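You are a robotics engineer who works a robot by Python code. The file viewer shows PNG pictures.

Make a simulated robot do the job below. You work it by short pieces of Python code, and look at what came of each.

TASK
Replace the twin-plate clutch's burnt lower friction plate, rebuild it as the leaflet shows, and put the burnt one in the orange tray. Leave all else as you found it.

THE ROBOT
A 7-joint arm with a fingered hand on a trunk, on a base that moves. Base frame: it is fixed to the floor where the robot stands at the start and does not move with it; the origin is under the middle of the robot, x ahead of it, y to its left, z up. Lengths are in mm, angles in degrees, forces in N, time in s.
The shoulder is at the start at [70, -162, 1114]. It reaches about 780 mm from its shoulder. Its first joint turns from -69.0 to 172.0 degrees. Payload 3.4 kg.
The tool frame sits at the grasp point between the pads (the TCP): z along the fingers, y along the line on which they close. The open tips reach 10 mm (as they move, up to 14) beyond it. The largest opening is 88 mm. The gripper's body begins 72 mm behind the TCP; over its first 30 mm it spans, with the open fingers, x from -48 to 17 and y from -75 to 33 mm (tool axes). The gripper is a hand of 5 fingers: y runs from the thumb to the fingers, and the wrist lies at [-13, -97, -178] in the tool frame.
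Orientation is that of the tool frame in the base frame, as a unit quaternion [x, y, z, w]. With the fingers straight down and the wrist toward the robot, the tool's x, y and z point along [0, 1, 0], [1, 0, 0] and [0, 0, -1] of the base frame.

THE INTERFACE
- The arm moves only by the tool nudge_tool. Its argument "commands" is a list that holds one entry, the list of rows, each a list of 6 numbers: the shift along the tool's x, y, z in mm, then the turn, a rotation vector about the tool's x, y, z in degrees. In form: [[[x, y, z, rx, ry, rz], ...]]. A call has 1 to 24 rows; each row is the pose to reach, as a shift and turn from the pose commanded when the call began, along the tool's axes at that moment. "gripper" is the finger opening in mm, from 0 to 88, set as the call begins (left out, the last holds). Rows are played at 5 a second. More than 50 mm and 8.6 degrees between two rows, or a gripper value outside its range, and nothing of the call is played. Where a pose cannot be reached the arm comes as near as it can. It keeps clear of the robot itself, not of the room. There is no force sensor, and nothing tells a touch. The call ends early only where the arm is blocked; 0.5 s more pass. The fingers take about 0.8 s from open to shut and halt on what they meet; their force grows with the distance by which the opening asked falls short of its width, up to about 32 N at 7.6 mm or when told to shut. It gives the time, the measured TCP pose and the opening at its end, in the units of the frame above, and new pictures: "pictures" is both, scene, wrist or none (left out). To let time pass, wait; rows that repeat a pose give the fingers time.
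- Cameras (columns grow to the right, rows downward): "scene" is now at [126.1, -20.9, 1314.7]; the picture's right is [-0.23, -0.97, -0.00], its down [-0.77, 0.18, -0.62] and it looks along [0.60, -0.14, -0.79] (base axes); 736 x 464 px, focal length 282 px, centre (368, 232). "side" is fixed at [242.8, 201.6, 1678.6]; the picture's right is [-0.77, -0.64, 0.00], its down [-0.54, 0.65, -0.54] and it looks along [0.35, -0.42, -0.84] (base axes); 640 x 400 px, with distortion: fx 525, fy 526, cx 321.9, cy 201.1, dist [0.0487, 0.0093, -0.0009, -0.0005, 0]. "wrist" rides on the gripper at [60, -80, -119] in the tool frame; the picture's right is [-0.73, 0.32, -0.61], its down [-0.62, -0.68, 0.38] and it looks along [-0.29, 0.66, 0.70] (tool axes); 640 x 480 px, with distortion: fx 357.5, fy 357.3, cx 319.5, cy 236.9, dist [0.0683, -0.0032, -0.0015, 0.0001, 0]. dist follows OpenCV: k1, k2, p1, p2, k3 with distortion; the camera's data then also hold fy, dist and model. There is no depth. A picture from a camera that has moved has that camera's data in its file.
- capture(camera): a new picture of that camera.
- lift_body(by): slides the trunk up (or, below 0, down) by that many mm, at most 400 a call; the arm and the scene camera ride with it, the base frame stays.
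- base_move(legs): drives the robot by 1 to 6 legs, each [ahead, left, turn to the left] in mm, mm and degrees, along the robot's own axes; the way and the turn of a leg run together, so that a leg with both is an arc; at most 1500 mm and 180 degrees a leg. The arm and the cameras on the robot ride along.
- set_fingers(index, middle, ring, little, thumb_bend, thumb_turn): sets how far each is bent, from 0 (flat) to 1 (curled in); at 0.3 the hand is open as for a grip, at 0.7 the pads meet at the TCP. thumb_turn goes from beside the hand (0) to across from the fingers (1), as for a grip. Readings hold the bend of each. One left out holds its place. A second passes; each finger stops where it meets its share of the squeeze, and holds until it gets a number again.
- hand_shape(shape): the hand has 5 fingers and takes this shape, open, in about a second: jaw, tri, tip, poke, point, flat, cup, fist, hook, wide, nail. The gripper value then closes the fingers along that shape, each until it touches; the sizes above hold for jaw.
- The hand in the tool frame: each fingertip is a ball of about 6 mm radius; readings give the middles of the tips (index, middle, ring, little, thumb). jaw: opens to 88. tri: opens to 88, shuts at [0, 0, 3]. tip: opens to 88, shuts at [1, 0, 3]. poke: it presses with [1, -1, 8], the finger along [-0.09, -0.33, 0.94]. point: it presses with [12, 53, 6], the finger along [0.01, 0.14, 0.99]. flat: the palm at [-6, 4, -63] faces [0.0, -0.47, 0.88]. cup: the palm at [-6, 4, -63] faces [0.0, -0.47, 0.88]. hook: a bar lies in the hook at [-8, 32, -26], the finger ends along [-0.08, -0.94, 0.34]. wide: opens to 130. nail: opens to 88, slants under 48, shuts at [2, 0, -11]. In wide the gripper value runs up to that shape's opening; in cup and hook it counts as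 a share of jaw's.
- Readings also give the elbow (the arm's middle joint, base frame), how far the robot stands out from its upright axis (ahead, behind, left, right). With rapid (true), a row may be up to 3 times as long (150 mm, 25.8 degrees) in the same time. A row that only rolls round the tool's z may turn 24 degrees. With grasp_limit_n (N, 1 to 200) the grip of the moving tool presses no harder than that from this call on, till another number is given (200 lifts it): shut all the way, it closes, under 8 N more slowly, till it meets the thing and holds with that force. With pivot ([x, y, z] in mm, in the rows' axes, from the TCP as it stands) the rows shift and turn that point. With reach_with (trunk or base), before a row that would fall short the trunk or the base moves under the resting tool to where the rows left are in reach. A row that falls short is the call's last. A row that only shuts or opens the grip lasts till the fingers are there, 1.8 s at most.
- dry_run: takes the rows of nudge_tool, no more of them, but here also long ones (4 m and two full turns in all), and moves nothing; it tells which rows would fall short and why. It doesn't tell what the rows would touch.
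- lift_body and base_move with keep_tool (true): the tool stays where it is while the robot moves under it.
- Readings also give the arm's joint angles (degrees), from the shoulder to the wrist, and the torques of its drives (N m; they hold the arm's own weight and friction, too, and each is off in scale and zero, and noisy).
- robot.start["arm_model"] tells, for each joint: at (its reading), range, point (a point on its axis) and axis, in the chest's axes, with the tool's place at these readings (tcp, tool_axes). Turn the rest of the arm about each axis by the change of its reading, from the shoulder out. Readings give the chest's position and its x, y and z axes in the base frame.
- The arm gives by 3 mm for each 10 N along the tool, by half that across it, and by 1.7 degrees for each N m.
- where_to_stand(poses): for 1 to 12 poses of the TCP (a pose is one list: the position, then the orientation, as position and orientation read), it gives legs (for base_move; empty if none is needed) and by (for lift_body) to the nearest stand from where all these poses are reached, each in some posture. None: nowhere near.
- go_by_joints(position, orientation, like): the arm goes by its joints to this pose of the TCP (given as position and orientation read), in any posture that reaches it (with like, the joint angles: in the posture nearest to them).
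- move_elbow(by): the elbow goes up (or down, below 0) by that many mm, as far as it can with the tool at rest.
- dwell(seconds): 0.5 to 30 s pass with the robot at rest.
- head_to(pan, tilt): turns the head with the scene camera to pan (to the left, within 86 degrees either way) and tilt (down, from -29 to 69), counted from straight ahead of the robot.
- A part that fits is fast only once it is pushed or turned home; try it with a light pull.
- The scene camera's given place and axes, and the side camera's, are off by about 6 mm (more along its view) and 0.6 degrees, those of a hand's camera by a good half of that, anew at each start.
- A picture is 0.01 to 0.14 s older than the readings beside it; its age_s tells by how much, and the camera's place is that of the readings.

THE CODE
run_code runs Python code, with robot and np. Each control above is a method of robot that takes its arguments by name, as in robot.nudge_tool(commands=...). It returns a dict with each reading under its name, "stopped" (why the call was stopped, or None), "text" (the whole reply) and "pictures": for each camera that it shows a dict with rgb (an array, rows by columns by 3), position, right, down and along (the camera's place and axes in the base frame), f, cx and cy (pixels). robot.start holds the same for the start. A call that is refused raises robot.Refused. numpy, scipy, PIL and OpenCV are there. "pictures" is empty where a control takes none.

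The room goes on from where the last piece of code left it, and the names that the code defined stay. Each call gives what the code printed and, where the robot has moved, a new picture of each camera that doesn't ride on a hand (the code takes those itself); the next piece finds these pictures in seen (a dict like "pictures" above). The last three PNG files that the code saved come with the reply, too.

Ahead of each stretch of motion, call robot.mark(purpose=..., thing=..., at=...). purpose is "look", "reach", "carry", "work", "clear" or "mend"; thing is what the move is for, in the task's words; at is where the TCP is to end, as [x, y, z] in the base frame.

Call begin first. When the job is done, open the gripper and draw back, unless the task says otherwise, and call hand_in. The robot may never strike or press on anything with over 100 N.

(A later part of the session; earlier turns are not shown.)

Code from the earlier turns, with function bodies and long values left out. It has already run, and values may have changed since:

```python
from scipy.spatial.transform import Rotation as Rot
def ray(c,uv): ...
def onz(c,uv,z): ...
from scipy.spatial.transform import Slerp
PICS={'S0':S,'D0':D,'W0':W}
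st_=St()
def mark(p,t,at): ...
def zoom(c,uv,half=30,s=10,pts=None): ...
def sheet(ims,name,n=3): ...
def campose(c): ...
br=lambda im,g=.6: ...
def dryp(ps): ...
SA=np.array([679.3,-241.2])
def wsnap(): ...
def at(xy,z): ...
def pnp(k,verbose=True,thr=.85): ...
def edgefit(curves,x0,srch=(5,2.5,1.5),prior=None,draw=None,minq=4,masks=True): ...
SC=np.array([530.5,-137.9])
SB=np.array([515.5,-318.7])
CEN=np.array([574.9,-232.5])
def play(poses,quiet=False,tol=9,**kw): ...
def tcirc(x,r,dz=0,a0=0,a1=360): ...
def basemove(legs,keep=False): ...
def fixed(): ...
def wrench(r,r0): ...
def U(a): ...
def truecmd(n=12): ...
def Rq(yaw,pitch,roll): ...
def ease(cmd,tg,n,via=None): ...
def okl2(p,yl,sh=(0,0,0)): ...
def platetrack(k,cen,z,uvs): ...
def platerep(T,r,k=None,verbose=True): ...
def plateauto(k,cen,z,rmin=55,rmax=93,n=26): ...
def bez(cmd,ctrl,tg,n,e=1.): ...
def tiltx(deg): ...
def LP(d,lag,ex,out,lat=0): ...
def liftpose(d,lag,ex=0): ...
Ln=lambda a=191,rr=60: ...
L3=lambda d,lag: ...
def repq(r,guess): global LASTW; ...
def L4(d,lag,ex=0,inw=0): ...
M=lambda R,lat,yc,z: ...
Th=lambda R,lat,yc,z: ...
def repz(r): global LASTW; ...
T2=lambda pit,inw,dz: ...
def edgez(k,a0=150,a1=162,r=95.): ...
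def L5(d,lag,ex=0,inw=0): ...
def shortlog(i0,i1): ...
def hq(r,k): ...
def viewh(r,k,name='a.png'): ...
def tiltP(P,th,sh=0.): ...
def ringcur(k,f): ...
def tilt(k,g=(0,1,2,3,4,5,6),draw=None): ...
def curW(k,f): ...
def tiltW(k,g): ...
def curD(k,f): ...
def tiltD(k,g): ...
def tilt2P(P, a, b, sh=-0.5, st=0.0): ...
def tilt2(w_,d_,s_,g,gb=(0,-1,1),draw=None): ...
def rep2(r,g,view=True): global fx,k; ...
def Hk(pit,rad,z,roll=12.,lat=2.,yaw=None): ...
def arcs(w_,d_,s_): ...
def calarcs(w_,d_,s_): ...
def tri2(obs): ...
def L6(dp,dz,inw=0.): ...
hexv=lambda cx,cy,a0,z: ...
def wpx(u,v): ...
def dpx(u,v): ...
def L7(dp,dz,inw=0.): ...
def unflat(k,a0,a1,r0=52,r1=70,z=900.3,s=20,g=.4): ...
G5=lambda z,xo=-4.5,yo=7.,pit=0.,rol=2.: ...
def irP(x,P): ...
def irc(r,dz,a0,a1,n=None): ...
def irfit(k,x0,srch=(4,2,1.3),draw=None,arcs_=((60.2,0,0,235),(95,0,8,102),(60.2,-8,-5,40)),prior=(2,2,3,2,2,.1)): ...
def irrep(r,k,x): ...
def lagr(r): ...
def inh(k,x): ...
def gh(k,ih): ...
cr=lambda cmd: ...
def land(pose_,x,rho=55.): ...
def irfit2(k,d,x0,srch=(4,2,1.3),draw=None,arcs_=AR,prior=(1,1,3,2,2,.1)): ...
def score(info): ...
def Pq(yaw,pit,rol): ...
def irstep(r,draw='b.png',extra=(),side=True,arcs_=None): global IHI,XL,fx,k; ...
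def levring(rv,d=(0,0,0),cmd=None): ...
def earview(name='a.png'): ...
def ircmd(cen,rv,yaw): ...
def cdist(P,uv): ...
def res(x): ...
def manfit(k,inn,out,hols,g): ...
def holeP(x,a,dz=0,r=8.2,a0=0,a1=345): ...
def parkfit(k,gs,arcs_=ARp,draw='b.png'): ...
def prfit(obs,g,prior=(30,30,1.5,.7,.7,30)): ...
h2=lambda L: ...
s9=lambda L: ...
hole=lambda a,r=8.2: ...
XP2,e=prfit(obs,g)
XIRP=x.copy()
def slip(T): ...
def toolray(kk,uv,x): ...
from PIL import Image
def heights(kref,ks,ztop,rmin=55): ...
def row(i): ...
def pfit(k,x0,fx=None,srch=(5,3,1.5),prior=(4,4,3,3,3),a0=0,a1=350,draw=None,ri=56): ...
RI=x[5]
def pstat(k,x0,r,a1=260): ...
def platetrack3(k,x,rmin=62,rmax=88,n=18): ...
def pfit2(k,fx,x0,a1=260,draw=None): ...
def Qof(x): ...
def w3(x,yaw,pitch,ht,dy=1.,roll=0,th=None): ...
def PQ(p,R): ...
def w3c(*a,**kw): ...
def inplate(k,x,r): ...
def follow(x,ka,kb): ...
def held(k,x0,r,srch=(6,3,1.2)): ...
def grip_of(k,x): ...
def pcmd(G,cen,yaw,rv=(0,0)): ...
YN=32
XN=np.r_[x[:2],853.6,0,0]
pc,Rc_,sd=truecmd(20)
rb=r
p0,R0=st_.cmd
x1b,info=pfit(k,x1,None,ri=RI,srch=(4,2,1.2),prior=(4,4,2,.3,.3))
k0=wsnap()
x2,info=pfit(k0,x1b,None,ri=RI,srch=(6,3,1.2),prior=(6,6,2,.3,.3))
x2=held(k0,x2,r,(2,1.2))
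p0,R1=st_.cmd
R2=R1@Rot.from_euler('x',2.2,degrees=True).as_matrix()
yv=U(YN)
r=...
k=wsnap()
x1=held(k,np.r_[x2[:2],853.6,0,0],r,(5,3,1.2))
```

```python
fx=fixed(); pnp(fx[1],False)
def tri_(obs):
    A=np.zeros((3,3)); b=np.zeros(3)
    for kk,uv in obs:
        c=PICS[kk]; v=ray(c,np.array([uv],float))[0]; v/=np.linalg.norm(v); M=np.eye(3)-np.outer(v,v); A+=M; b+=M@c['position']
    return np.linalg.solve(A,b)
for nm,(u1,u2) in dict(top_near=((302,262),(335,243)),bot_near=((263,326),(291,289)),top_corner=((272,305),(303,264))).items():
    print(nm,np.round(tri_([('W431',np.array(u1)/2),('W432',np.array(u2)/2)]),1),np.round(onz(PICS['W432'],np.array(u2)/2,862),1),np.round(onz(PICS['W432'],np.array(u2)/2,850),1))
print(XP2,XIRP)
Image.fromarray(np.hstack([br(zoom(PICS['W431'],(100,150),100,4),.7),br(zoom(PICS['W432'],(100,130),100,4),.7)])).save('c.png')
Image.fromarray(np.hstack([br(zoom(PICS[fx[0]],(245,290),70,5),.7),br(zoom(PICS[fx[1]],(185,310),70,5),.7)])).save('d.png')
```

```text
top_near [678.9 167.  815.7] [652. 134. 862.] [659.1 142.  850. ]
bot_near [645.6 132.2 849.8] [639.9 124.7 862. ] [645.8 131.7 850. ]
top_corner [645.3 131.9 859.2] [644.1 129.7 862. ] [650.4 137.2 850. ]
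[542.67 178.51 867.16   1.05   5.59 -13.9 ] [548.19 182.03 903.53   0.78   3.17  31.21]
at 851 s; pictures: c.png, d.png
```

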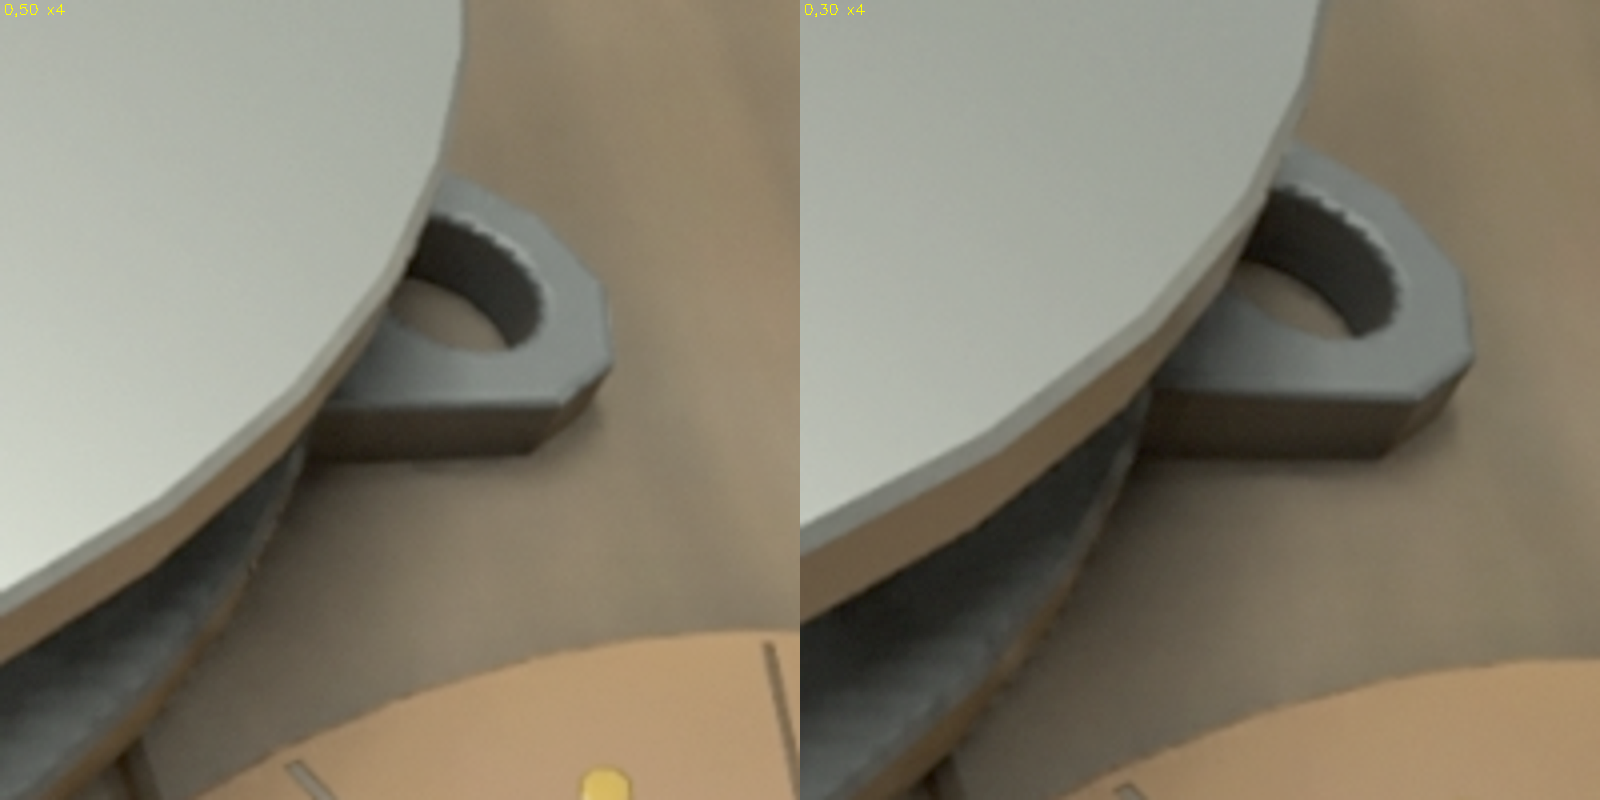

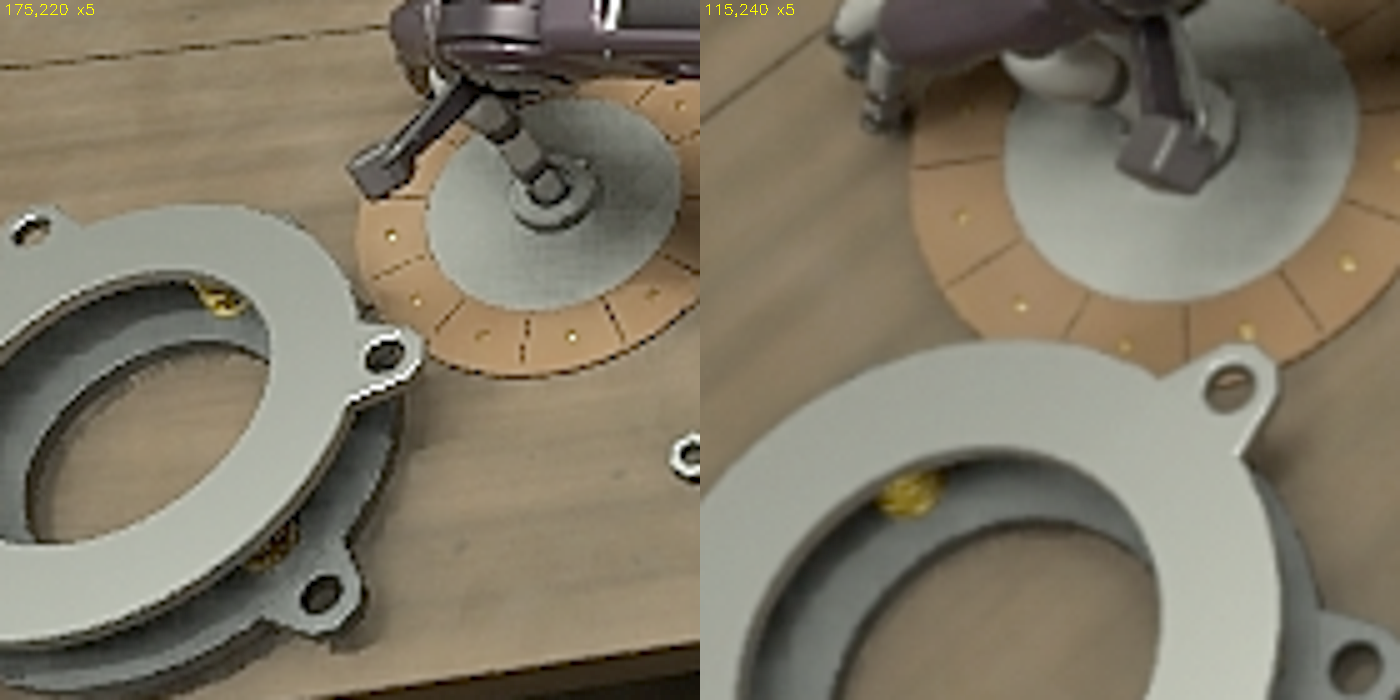

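```python
print([np.round(tcirc(XP2[:5],95,0,a_,a_+1)[0],1) for a_ in (-70,-58,-45)])
XN=np.r_[x1[:2],853.6,0,0]; p,R=campose(PICS[k])
RH=Rq(YN,-.6,0); DD=np.array([.5,-.3,.8]); cN=XN[:3]
mark('mend','new friction plate',cN+[0,0,10])
p0,R0=st_.cmd
r=play([(p0+[0,0,12],R0),(p0+[0,0,26],RH),(p0+[0,0,37]-6*yv,RH)],quiet=True,tol=25)
r=play([(at(cN-DD,882)+25*yv,RH),(at(cN-DD,881)+4*yv,RH),(at(cN-DD,876),RH)],gripper=48,grasp_limit_n=20,quiet=True); rb=r; k=wsnap(); pnp(k)
x,info=pfit(k,XN,None,ri=RI,srch=(5,3,1.2),prior=(4,4,.4,.1,.1)); p,R=campose(PICS[k]); print(x,info,'ct',R.T@(x[:3]-p),np.degrees(R[2,:2]),np.array(r['fingertips'])[[0,1,4]].tolist())
Image.fromarray(br(PICS[k]['rgb'],.8)).resize((1280,960),Image.LANCZOS).save('b.png')
```

```text
[array([574.9,  89.3, 862.4]), array([592.7,  98. , 860.8]), array([609.5, 111.4, 859.4])]
W436 n 14 med 0.34 sg [0.28 0.23 0.26] tcp [637.09  16.27 877.1 ] -cmd [-2.67 -1.43  1.1 ] rot [0.35 0.63 0.19]
[638.88  16.36 853.21  -0.03  -0.1 ] 32:0.26 47:0.17 0 ct [-1.15  1.46 23.88] [0.63 0.25] [[7.9, 30.1, 3.5], [-7.5, 29.8, 2.9], [0.8, -28.4, 3.0]]
at 854 s; pictures: scene, side, b.png
```

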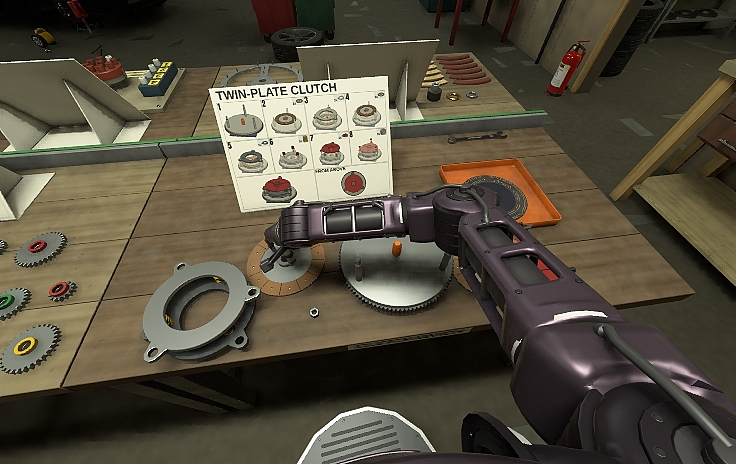

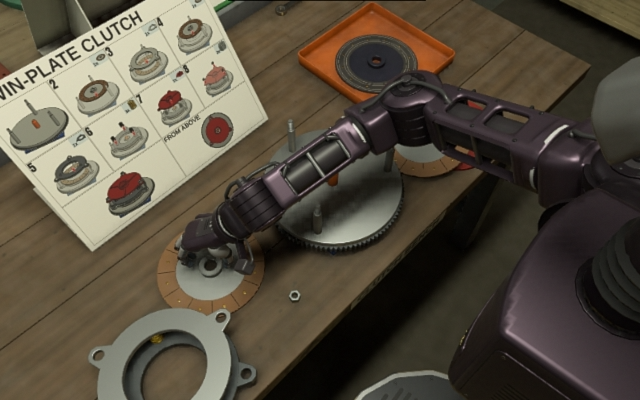

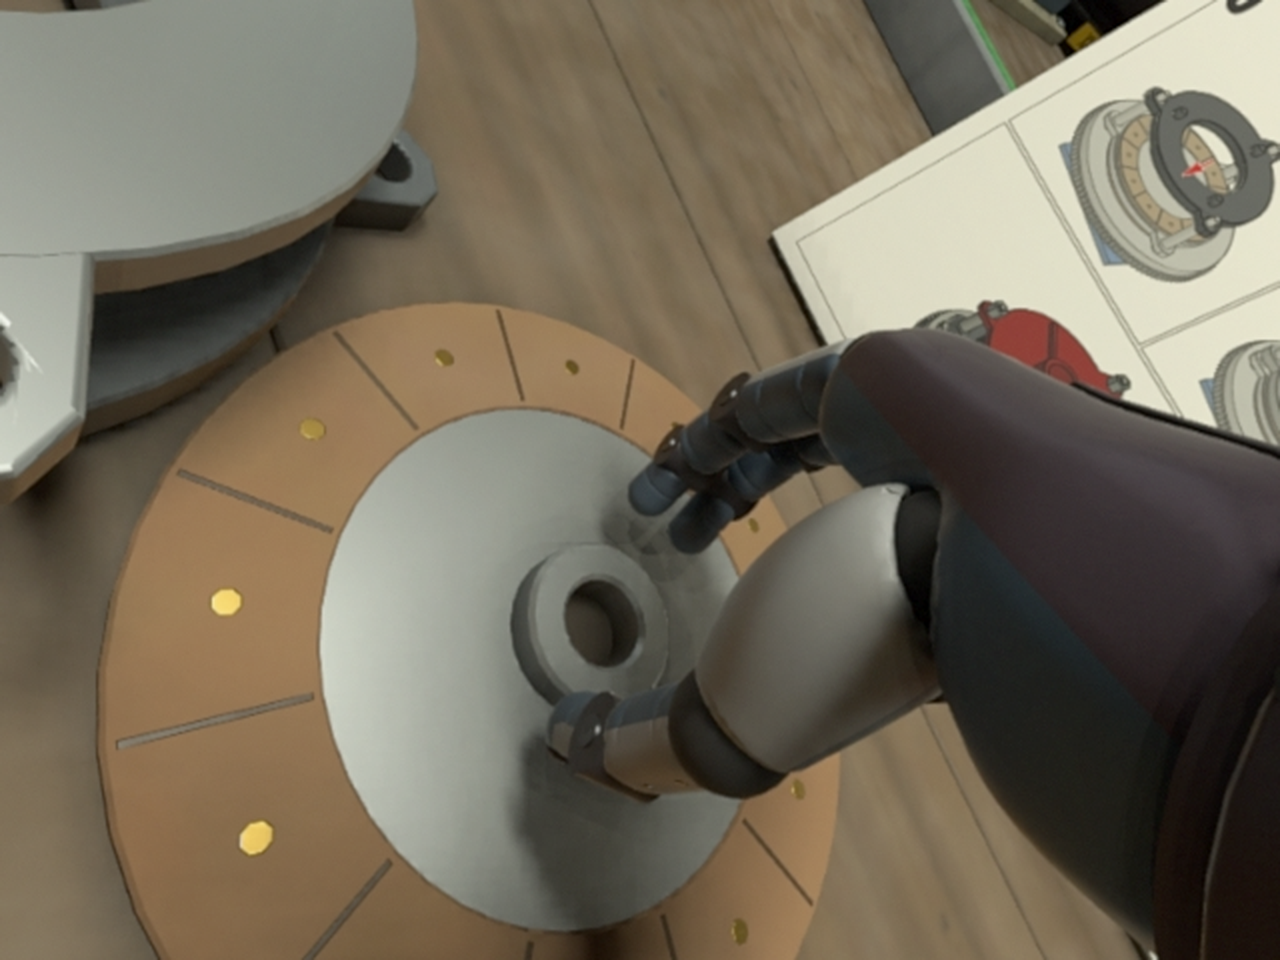

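```python
XN=np.r_[x[:2],853.4,0,0]; xv=U(YN+90); RH=Rq(YN,-.6,-.4)
p0=st_.cmd[0]-1.1*xv+.8*yv
r=play([(p0-[0,0,d_],RH) for d_ in (6,11.5,15.5,18)],quiet=True)
r=play([st_.cmd]*6,gripper=0,grasp_limit_n=20,quiet=True); k0=wsnap(); pnp(k0); x2=held(k0,XN,r)
p1=st_.cmd[0].copy(); RH2=Rq(YN,-.6,4.2)
mark('carry','new friction plate',p1+15*xv+[0,0,12])
if r['bend'][2]>=.98:
    r=play(ease(st_.cmd,(p1+[0,0,15.5],RH2),5),quiet=True); k=wsnap(); pnp(k); x3=held(k,follow(x2,k0,k),r)
    print('rim bottom toward ring',np.round(tcirc(x3,92,-4,121,122)[0],1),'opposite',np.round(tcirc(x3,92,-4,301,302)[0],1))
    Image.fromarray(br(PICS[k]['rgb'],.8)).resize((1280,960),Image.LANCZOS).save('b.png')
```

```text
W437 n 12 med 0.34 sg [0.25 0.21 0.24] tcp [639.43  17.19 863.83] -cmd [-1.59 -0.    5.83] rot [0.42 0.31 0.16]
[639.   16.5 853.3  -0.1  -0.2] 31:0.20 48:0.21 0 ct [-0.38 -0.89 10.54] n [0.3 0.4] [0.56, 0.56, 0.96, 0.96, 0.51, 1.0]
W437 rad [23.2 23.2] thumb xy [ -0.3 -26.3] h [7.2 7.  8.7] tips [[8.0, 20.8, 3.5], [-7.0, 21.4, 3.7], [-0.6, -27.1, 1.7]] gap 34.7 t 856.6
at 857 s; pictures: scene, side
```

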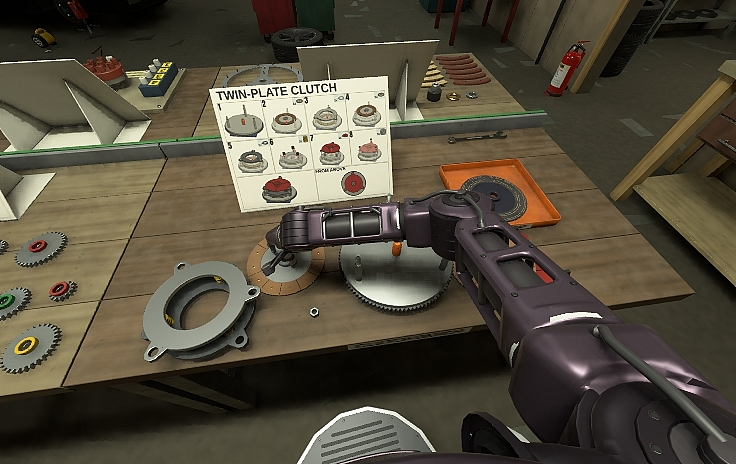

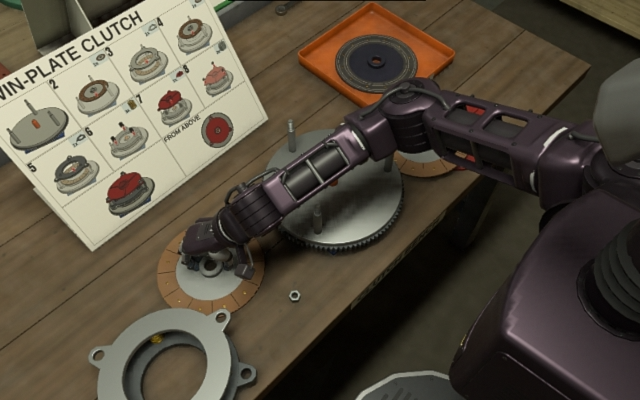

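```python
r=play([(p1+[0,0,2],RH),(p1+[0,0,3.5],RH),(p1+[0,0,4],RH),(p1+[0,0,4.2],RH)],quiet=True); k0=wsnap(); pnp(k0); x2=held(k0,x2,r)
if r['bend'][2]>=.98:
    r=play(ease(st_.cmd,(p1+[0,0,17],RH2),5),quiet=True); k=wsnap(); pnp(k); x3=held(k,follow(x2,k0,k),r)
    print('rim bottom toward ring',np.round(tcirc(x3,92,-4,121,122)[0],1),'opposite',np.round(tcirc(x3,92,-4,301,302)[0],1))
    Image.fromarray(br(PICS[k]['rgb'],.8)).resize((1280,960),Image.LANCZOS).save('b.png')
```

```text
W438 n 13 med 0.43 sg [0.25 0.21 0.24] tcp [639.8   16.65 864.2 ] -cmd [-1.22 -0.54  2.  ] rot [0.29 0.36 0.2 ]
[638.8  16.3 853.5  -0.   -0.1] 33:0.24 48:0.27 0 ct [ 0.22 -1.15 10.72] n [0.1 0.4] [0.57, 0.58, 1.0, 1.0, 0.55, 1.0]
W438 rad [21.9 21.3] thumb xy [ -0.8 -23.9] h [6.7 7.7 8.3] tips [[7.4, 19.6, 4.2], [-8.0, 18.5, 3.1], [-0.6, -25.0, 2.3]] gap 27.4 t 857.5
W439 n 11 med 0.39 sg [0.42 0.38 0.42] tcp [640.18  15.24 874.89] -cmd [-0.84 -1.95 -0.11] rot [0.04 0.6  0.2 ]
[638.   15.7 863.8   3.3   2.4] 34:0.25 48:0.19 0 ct [ 0.64 -1.6  11.16] n [0.5 0.4] [0.57, 0.58, 1.0, 1.0, 0.55, 1.0]
W439 rad [22.2 21.6] thumb xy [ -0.9 -23.5] h [7.2 8.2 8.4] tips [[7.4, 19.6, 4.2], [-7.0, 18.6, 3.0], [-0.2, -25.0, 2.6]] gap 26.5 t 859.0
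rim bottom toward ring [590.6  94.6 866.3] opposite [685.1 -62.8 853.3]
at 859 s; pictures: scene, side, b.png
```

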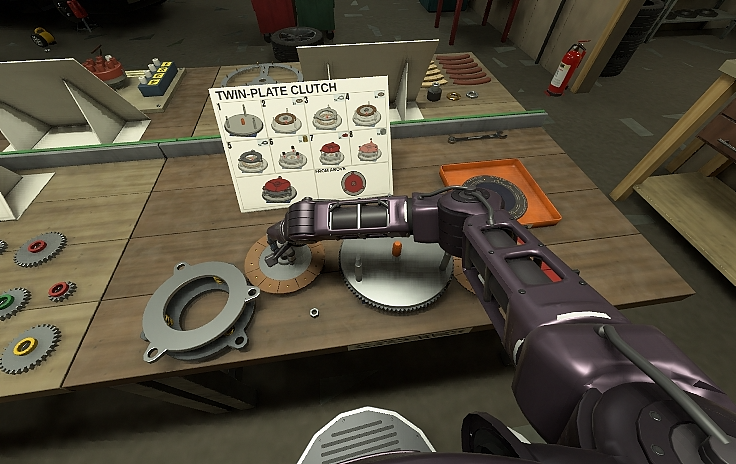

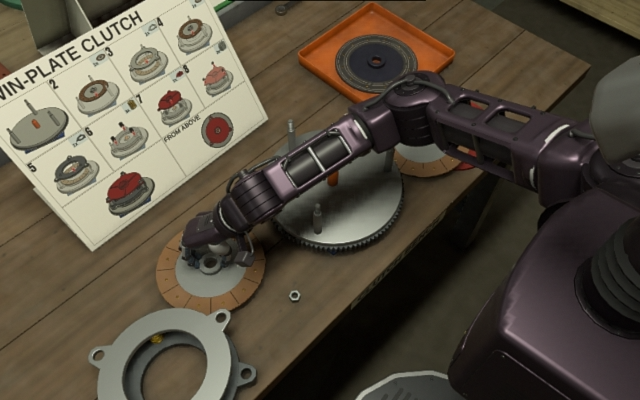

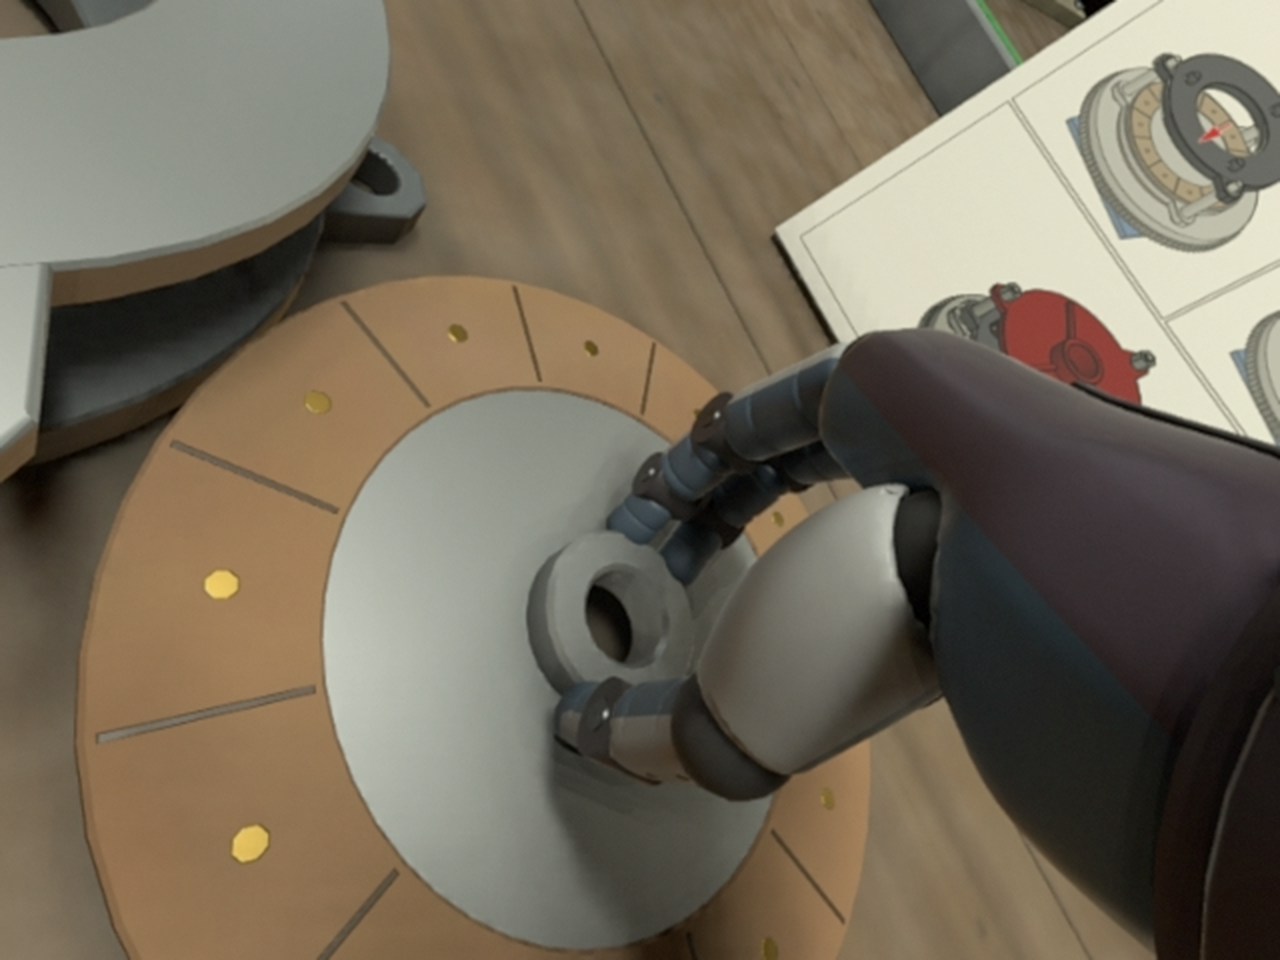

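```python
p2=st_.cmd[0].copy(); RH3=Rq(YN,-.6,3.9)
r=play([(p2+d_*xv-[0,0,z_],RH3) for d_,z_ in ((3,0),(9,0),(14,.5),(15.5,3),(15.5,6.5),(15.5,8))],quiet=True); ka=k; k=wsnap(); pnp(k); x4=held(k,follow(x3,ka,k),r)
p3=st_.cmd[0].copy(); mark('clear','new friction plate',p3+[0,0,28])
YN2=46; pg,Rg=w3(x4,YN2,2.8,25,dy=1.3); tg=(pg-np.array([0,-.5,.8]),Rg)
r=play([st_.cmd,(p3+[0,0,2],RH3),(p3+[0,0,10],RH3)],gripper=50,grasp_limit_n=15,quiet=True)
mark('reach','new friction plate',w3(x4,YN2,2.8,3,dy=1.3)[0])
r=play(ease(st_.cmd,tg,5,via=at(st_.cmd[0]*.8+.2*tg[0],tg[0][2]+16)),gripper=88,quiet=True); rb=r; k=wsnap(); pnp(k); fx=fixed(); pnp(fx[1],False)
cur=[(k,lambda x:tcirc(x,92,0,0,350)),(k,lambda x:tcirc(x,RI,0,0,350)),(k,lambda x:tcirc(x,10.2,8,0,350))]+[(kk,lambda x:tcirc(x,RI,0,0,350)) for kk in fx]+[(kk,lambda x:tcirc(x,92,0,160,330)) for kk in fx]
XN,info=edgefit(cur,x4,srch=(6,3,1.2),prior=[4,4,2,2,2],minq=2); print(XN,info); inplate(k,XN,r)
Image.fromarray(br(PICS[k]['rgb'],.8)).resize((1280,960),Image.LANCZOS).save('b.png')
```

```text
W440 n 6 med 0.28 sg [0.47 0.44 0.43] tcp [632.42  29.67 873.13] -cmd [-0.39 -0.67  6.13] rot [ 0.54  0.71 -0.02]
[630.1  30.1 862.7   4.6   3.6] 26:0.22 46:0.24 0 ct [ 0.69 -1.8  10.5 ] n [-1.1  0.9] [0.58, 0.58, 1.0, 1.0, 0.55, 1.0]
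W440 rad [22.4 21.6] thumb xy [ -0.7 -24. ] h [6.5 7.9 7.9] tips [[7.4, 19.6, 4.2], [-7.0, 18.6, 3.0], [-0.2, -25.7, 2.3]] gap 26.9 t 860.6
W441 n 4 med 0.42 sg [0.44 0.41 0.39] tcp [666.94  65.19 885.51] -cmd [-0.36 -0.41 -0.59] rot [0.23 0.5  0.17]
[630.43  30.32 862.68   3.23   5.07] 15:0.25 27:0.15 38:0.50 65:0.19 61:0.29 34:0.26 30:0.21
W441 rad [ 97.8 100.1] thumb xy [-0.5 -0.3] h [20.2 20.5 24. ] tips [[6.6, 47.7, 3.0], [-9.2, 49.8, 2.6], [-0.6, -50.2, 0.8]] gap 81.7 t 863.9
at 865 s; pictures: scene, side, b.png
```

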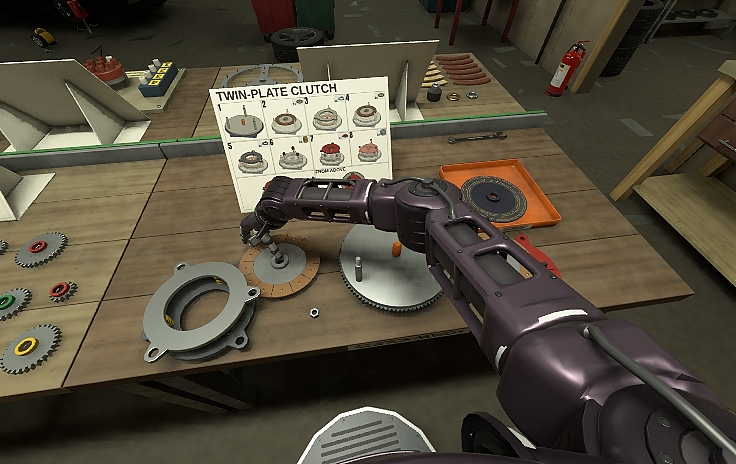

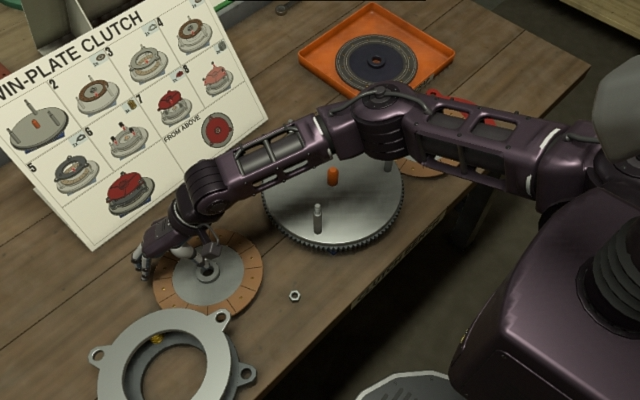

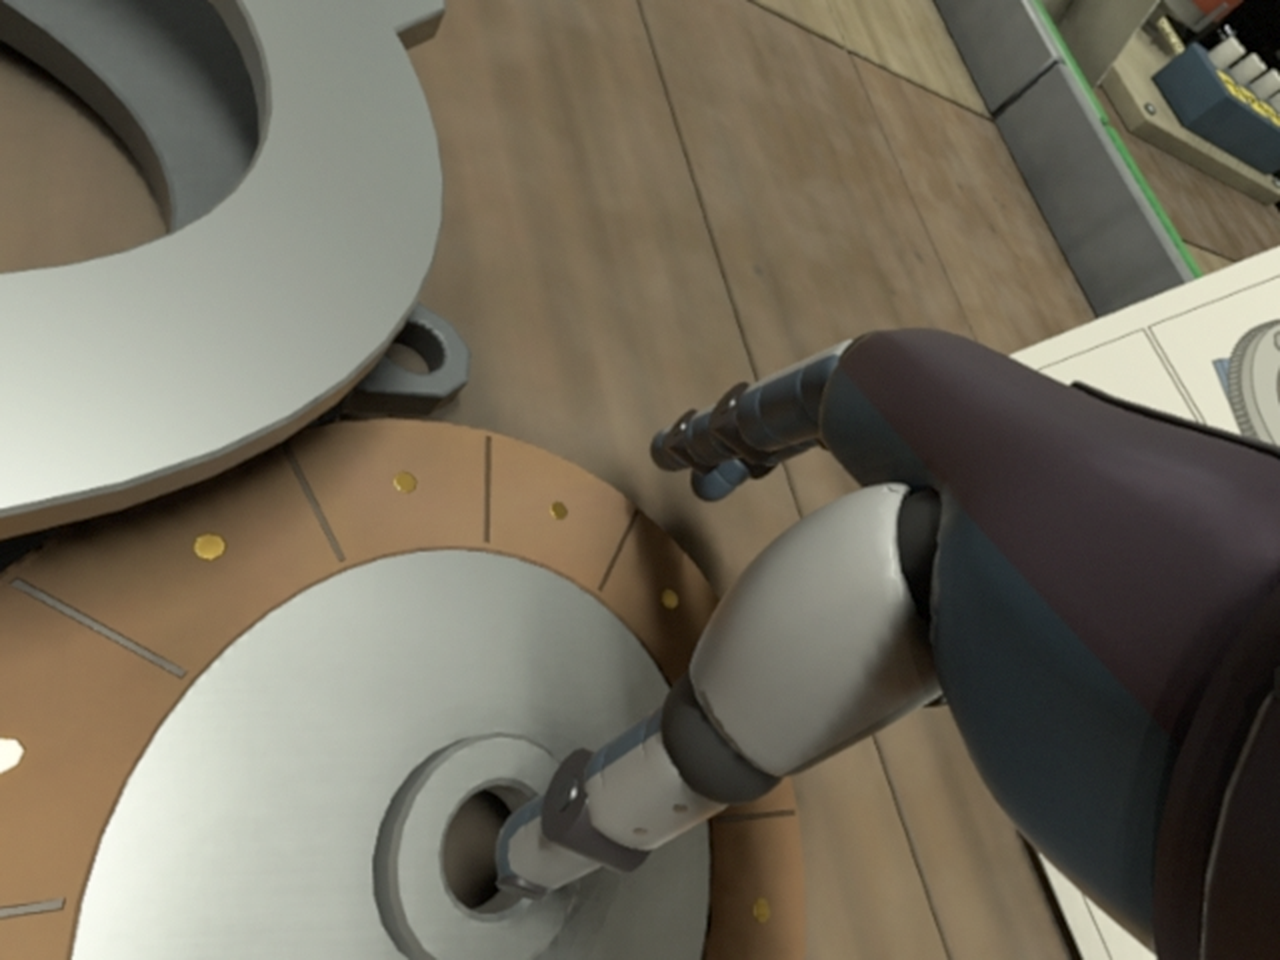

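```python
p,R=campose(PICS[k]); dP=p-st_.cmd[0]; dR=R@st_.cmd[1].T; dP[2]=0
r=play([w3c(XN,YN2,2.1,h,dy=1.8) for h in (19,13,8,4.5,3)],quiet=True); k=wsnap(); x1=held(k,XN,r,(4,2,1.2)); print(np.round(wrench(r,rb)[0][:3],1))
Image.fromarray(br(PICS[k]['rgb'],.8)).resize((1280,960),Image.LANCZOS).save('b.png')
```

```text
[631.6  31.  863.3   3.9   4.3] 17:0.22 22:0.42 14:0.33 ct [ -1.09 -52.01   3.63] n [ 0.3 -3.1] [0.31, 0.3, 0.95, 0.96, 0.34, 0.97]
W442 rad [ 99.9 102. ] thumb xy [0.5 2. ] h [-4.7 -4.5  2.7] tips [[6.6, 47.7, 3.0], [-9.2, 49.8, 2.6], [-0.6, -50.2, 0.8]] gap 81.8 t 868.6
[ 0.6  0.3 -0.4]
at 869 s; pictures: scene, side, b.png
```

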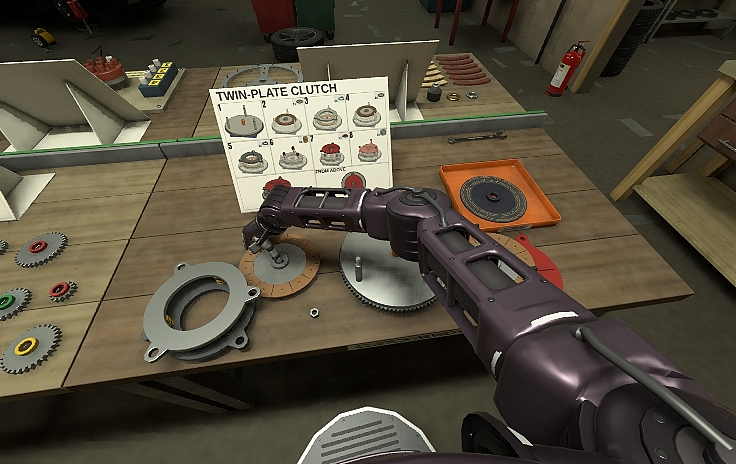

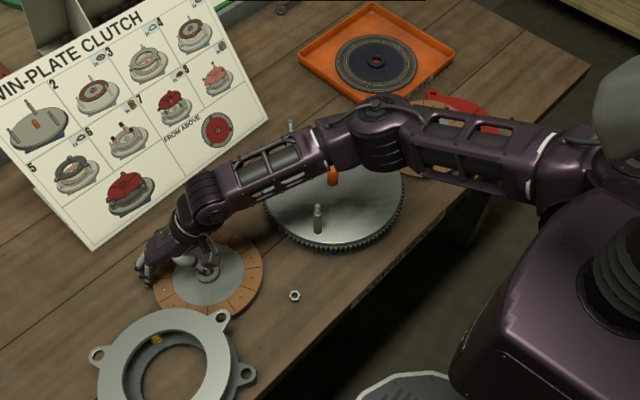

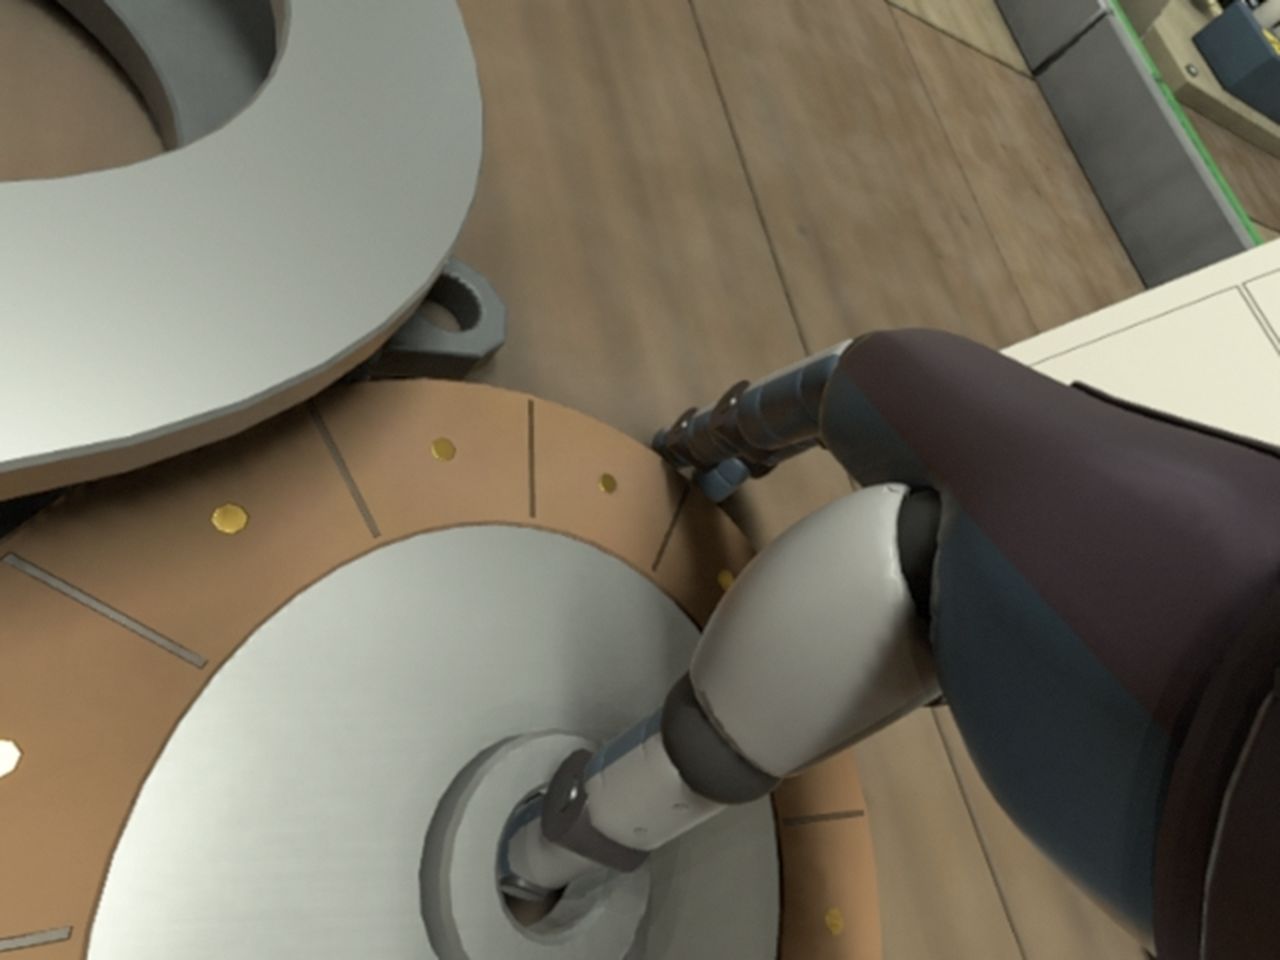

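```python
r=play([st_.cmd]*5,gripper=0,grasp_limit_n=15,quiet=True); k0=wsnap(); x2=held(k0,x1,r)
if r['bend'][2]>=.98 and r['finger_gap']>72:
    mark('carry','new friction plate',w3(np.r_[CEN[:2],936,0,0],50,2.3,3)[0])
    p0,R0=st_.cmd; o_=U(-58)
    r=play([(p0+[0,0,z_]+d_*o_,R0) for z_,d_ in ((2.5,0),(6,1),(9,6),(11,14),(12.5,21),(13.5,24))],quiet=True); k=wsnap(); pnp(k); x3=held(k,follow(x2,k0,k),r)
Image.fromarray(br(PICS[k]['rgb'],.8)).resize((1280,960),Image.LANCZOS).save('b.png')
```

```text
[633.7  33.1 863.6   2.6   5.5] 16:0.30 26:0.20 9:0.25 ct [ -0.89 -49.11   3.39] n [ 0.4 -1.2] [0.33, 0.35, 1.0, 1.0, 0.4, 0.98]
W443 rad [95.2 93.9] thumb xy [0.7 6.5] h [-2.4 -2.4  0.4] tips [[7.2, 45.8, 3.9], [-7.8, 44.6, 3.9], [-0.2, -42.6, 2.9]] gap 77.7 t 871.3
W444 n 5 med 0.50 sg [0.4  0.38 0.44] tcp [679.4   46.52 875.48] -cmd [-0.3  -1.1  -1.77] rot [-0.04  0.39 -0.12]
[645.8  10.5 872.7   1.7   3.3] 19:0.19 26:0.16 12:0.14 ct [ -1.49 -49.01   5.54] n [ 2.  -2.3] [0.33, 0.35, 1.0, 1.0, 0.39, 0.98]
W444 rad [95.1 93.6] thumb xy [1.2 6.5] h [-1.8 -2.3  2.4] tips [[7.7, 45.6, 3.8], [-7.6, 44.4, 3.8], [-0.2, -42.6, 2.9]] gap 78.3 t 873.0
at 873 s; pictures: scene, side, b.png
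```

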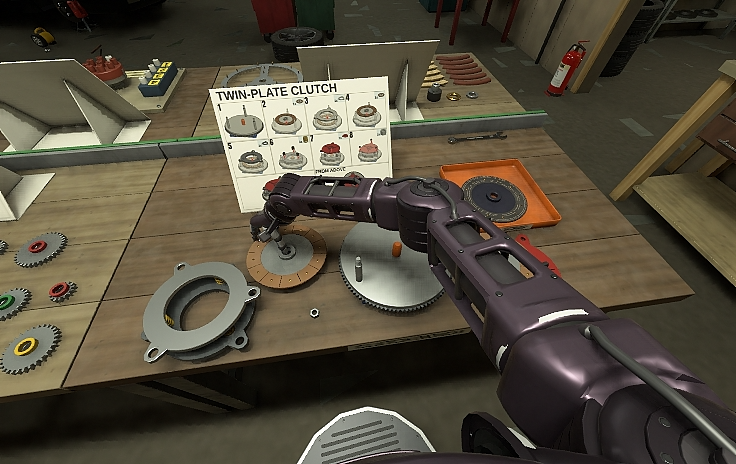

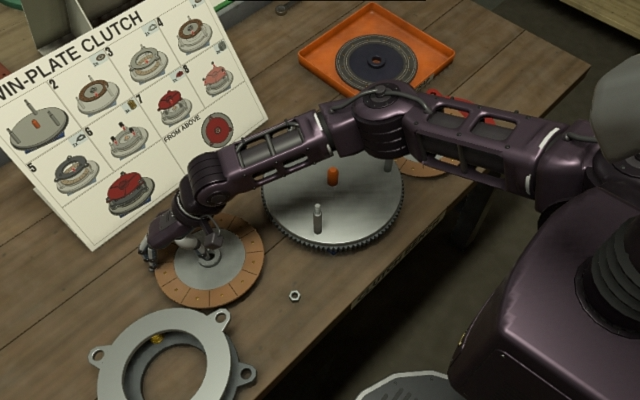

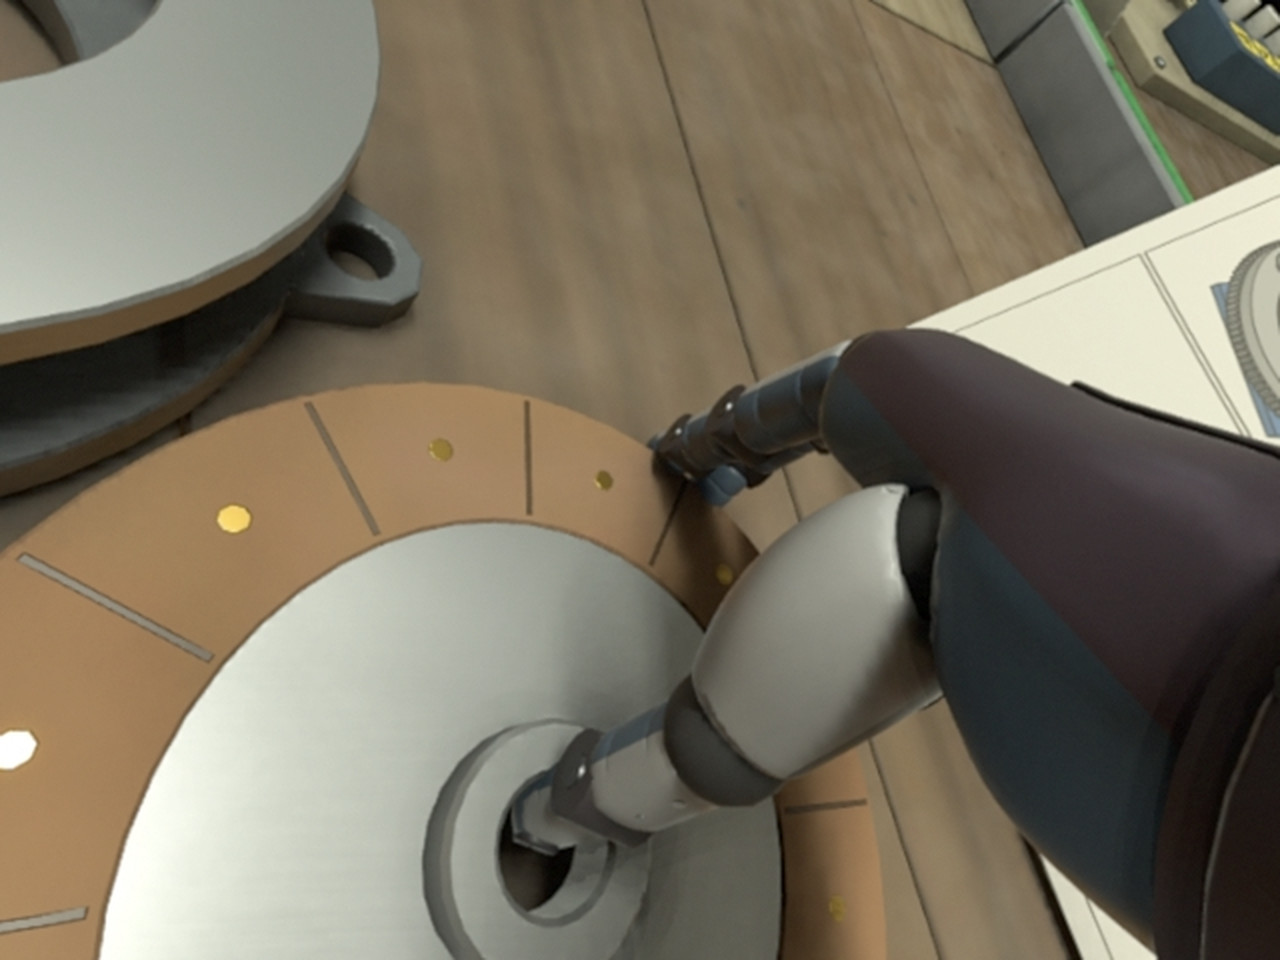

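```python
G=grip_of(k,x3); G['dP']=np.array([0,-.3,0.]); G['nt']=G['nt']+np.radians([-.8,0,0]); G['nt']/=np.linalg.norm(G['nt'])
tg=pcmd(G,at(CEN,951),50); o_=tg[0]-at(CEN,951)
def cpath(pts,n,e=.8,rad=45):
    # smooth polyline, eased in and out
    P=[np.array(p,float) for p in pts]; out=[P[0]]
    for a,b,c in zip(P[:-2],P[1:-1],P[2:]):
        ra=min(rad,np.linalg.norm(a-b)*(.5 if a is not P[0] else .9),np.linalg.norm(c-b)*(.5 if c is not P[-1] else .9))
        A=b+(a-b)/np.linalg.norm(a-b)*ra; C_=b+(c-b)/np.linalg.norm(c-b)*ra
        out+=[(1-u)**2*A+2*u*(1-u)*b+u*u*C_ for u in np.linspace(0,1,15)]
    out=np.array(out+[P[-1]]); L=np.r_[0,np.cumsum(np.linalg.norm(np.diff(out,axis=0),axis=1))]
    t=np.linspace(0,1,n+1)[1:]; s=e*t*t*(3-2*t)+(1-e)*t
    return np.c_[[np.interp(s*L[-1],L,out[:,i]) for i in range(3)]].T,s
C,s=cpath([st_.cmd[0]-o_,[646,0,945],[628,-75,1000],at(CEN,1004),at(CEN,951)],24,e=.75,rad=26)
sl=Slerp([0,1],Rot.from_matrix([st_.cmd[1],tg[1]])); ps=[(c_+o_,sl(min(1,u*2.2)).as_matrix()) for c_,u in zip(C,s)]
print(np.round(C).tolist()); print('studs',[round(float(min([c_[2]-4-975.5 for c_ in C if np.linalg.norm(c_[:2]-s_[:2])<101]+[99])),1) for s_ in (SA,SB,SC)])
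t=dryp(ps).split('fingertips')[0]; print(t)
```

```text
[[649.0, 8.0, 879.0], [649.0, 7.0, 887.0], [648.0, 6.0, 897.0], [648.0, 4.0, 909.0], [647.0, 2.0, 924.0], [646.0, -3.0, 939.0], [643.0, -13.0, 953.0], [640.0, -27.0, 965.0], [636.0, -43.0, 976.0], [632.0, -59.0, 988.0], [627.0, -77.0, 997.0], [620.0, -97.0, 1001.0], [614.0, -117.0, 1001.0], [607.0, -137.0, 1002.0], [600.0, -157.0, 1002.0], [594.0, -175.0, 1003.0], [588.0, -193.0, 1003.0], [583.0, -210.0, 1003.0], [578.0, -224.0, 999.0], [575.0, -232.0, 987.0], [575.0, -232.0, 975.0], [575.0, -232.0, 964.0], [575.0, -232.0, 956.0], [575.0, -232.0, 951.0]]
studs [99.0, 99.0, 19.5]
every row is in reach
at 873 s; pictures: scene, side
```

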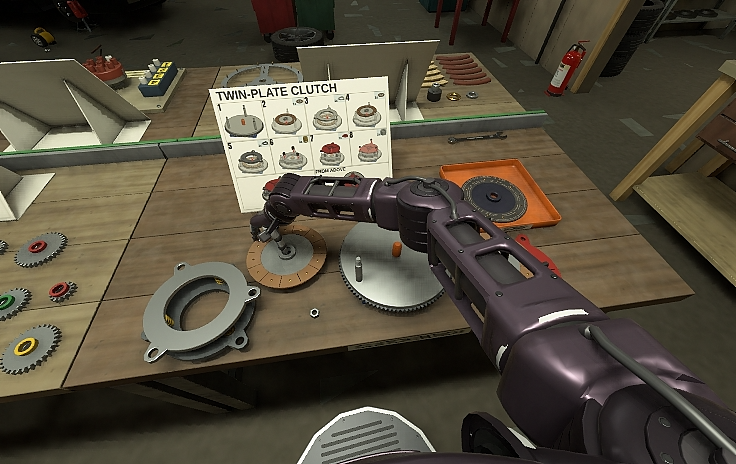

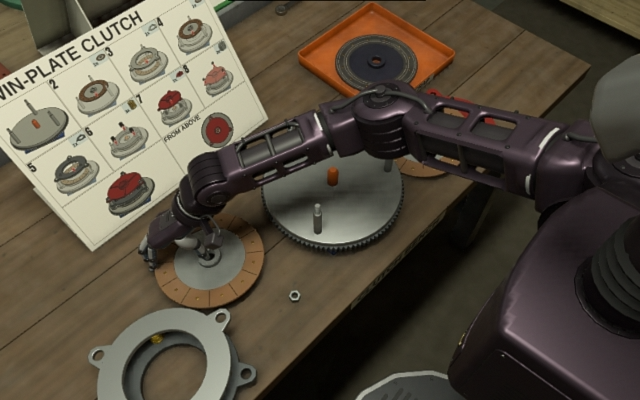

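```python
tg=pcmd(G,at(CEN,984),50)
C,s=cpath([st_.cmd[0]-o_,[646,0,945],[628,-75,997],at(CEN,1000),at(CEN,984)],21,e=.8,rad=26)
ps=[(c_+o_,sl(min(1,u*2.)).as_matrix()) for c_,u in zip(C,s)]
print('studs',[round(float(min([c_[2]-4-975.5 for c_ in C if np.linalg.norm(c_[:2]-s_[:2])<101]+[99])),1) for s_ in (SA,SB,SC)])
ka=k; r=play(ps,quiet=True); rb=r; k=wsnap(); pnp(k); fx=fixed(); pnp(fx[1],False)
def pfit3(k,fx,x0,srch=(6,3,1.2),draw=None):
    cur=[(k,lambda x:tcirc(x,92,0,0,350)),(k,lambda x:tcirc(x,RI,0,0,350)),(k,lambda x:tcirc(x,10.2,8,0,350))]+[(kk,lambda x:tcirc(x,RI,0,0,350)) for kk in fx]+[(kk,lambda x:tcirc(x,92,0,-60,100)) for kk in fx]
    return edgefit(cur,x0,srch=srch,prior=[4,4,3,2,2],minq=2,draw=draw)
x4=held(k,follow(x3,ka,k),r); x4b,info=pfit3(k,fx,x4,draw=('a.png',560)); print(x4b,info)
```

```text
studs [99.0, 99.0, 18.3]
W445 n 46 med 0.14 sg [0.43 0.39 0.29] tcp [ 605.94 -194.41  985.8 ] -cmd [ 0.49 -0.79 -1.77] rot [ 0.29  0.62 -0.02]
[ 575.1 -234.2  980.3   -2.6   -3.5] 19:0.19 25:0.26 20:0.18 ct [ -2.02 -50.06   7.41] n [ 5.9 -2.4] [0.34, 0.35, 1.0, 1.0, 0.41, 0.98]
W445 rad [94.6 94.5] thumb xy [1.5 6.5] h [ 0.  -1.6  5.5] tips [[7.1, 44.1, 4.3], [-6.8, 44.3, 4.5], [0.1, -43.8, 1.8]] gap 77.0 t 877.8
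[ 574.56 -234.52  980.09   -2.15   -3.92] 18:0.26 21:0.41 16:0.31 65:0.26 61:0.23 26:0.43 17:0.21
at 878 s; pictures: scene, side, a.png
```

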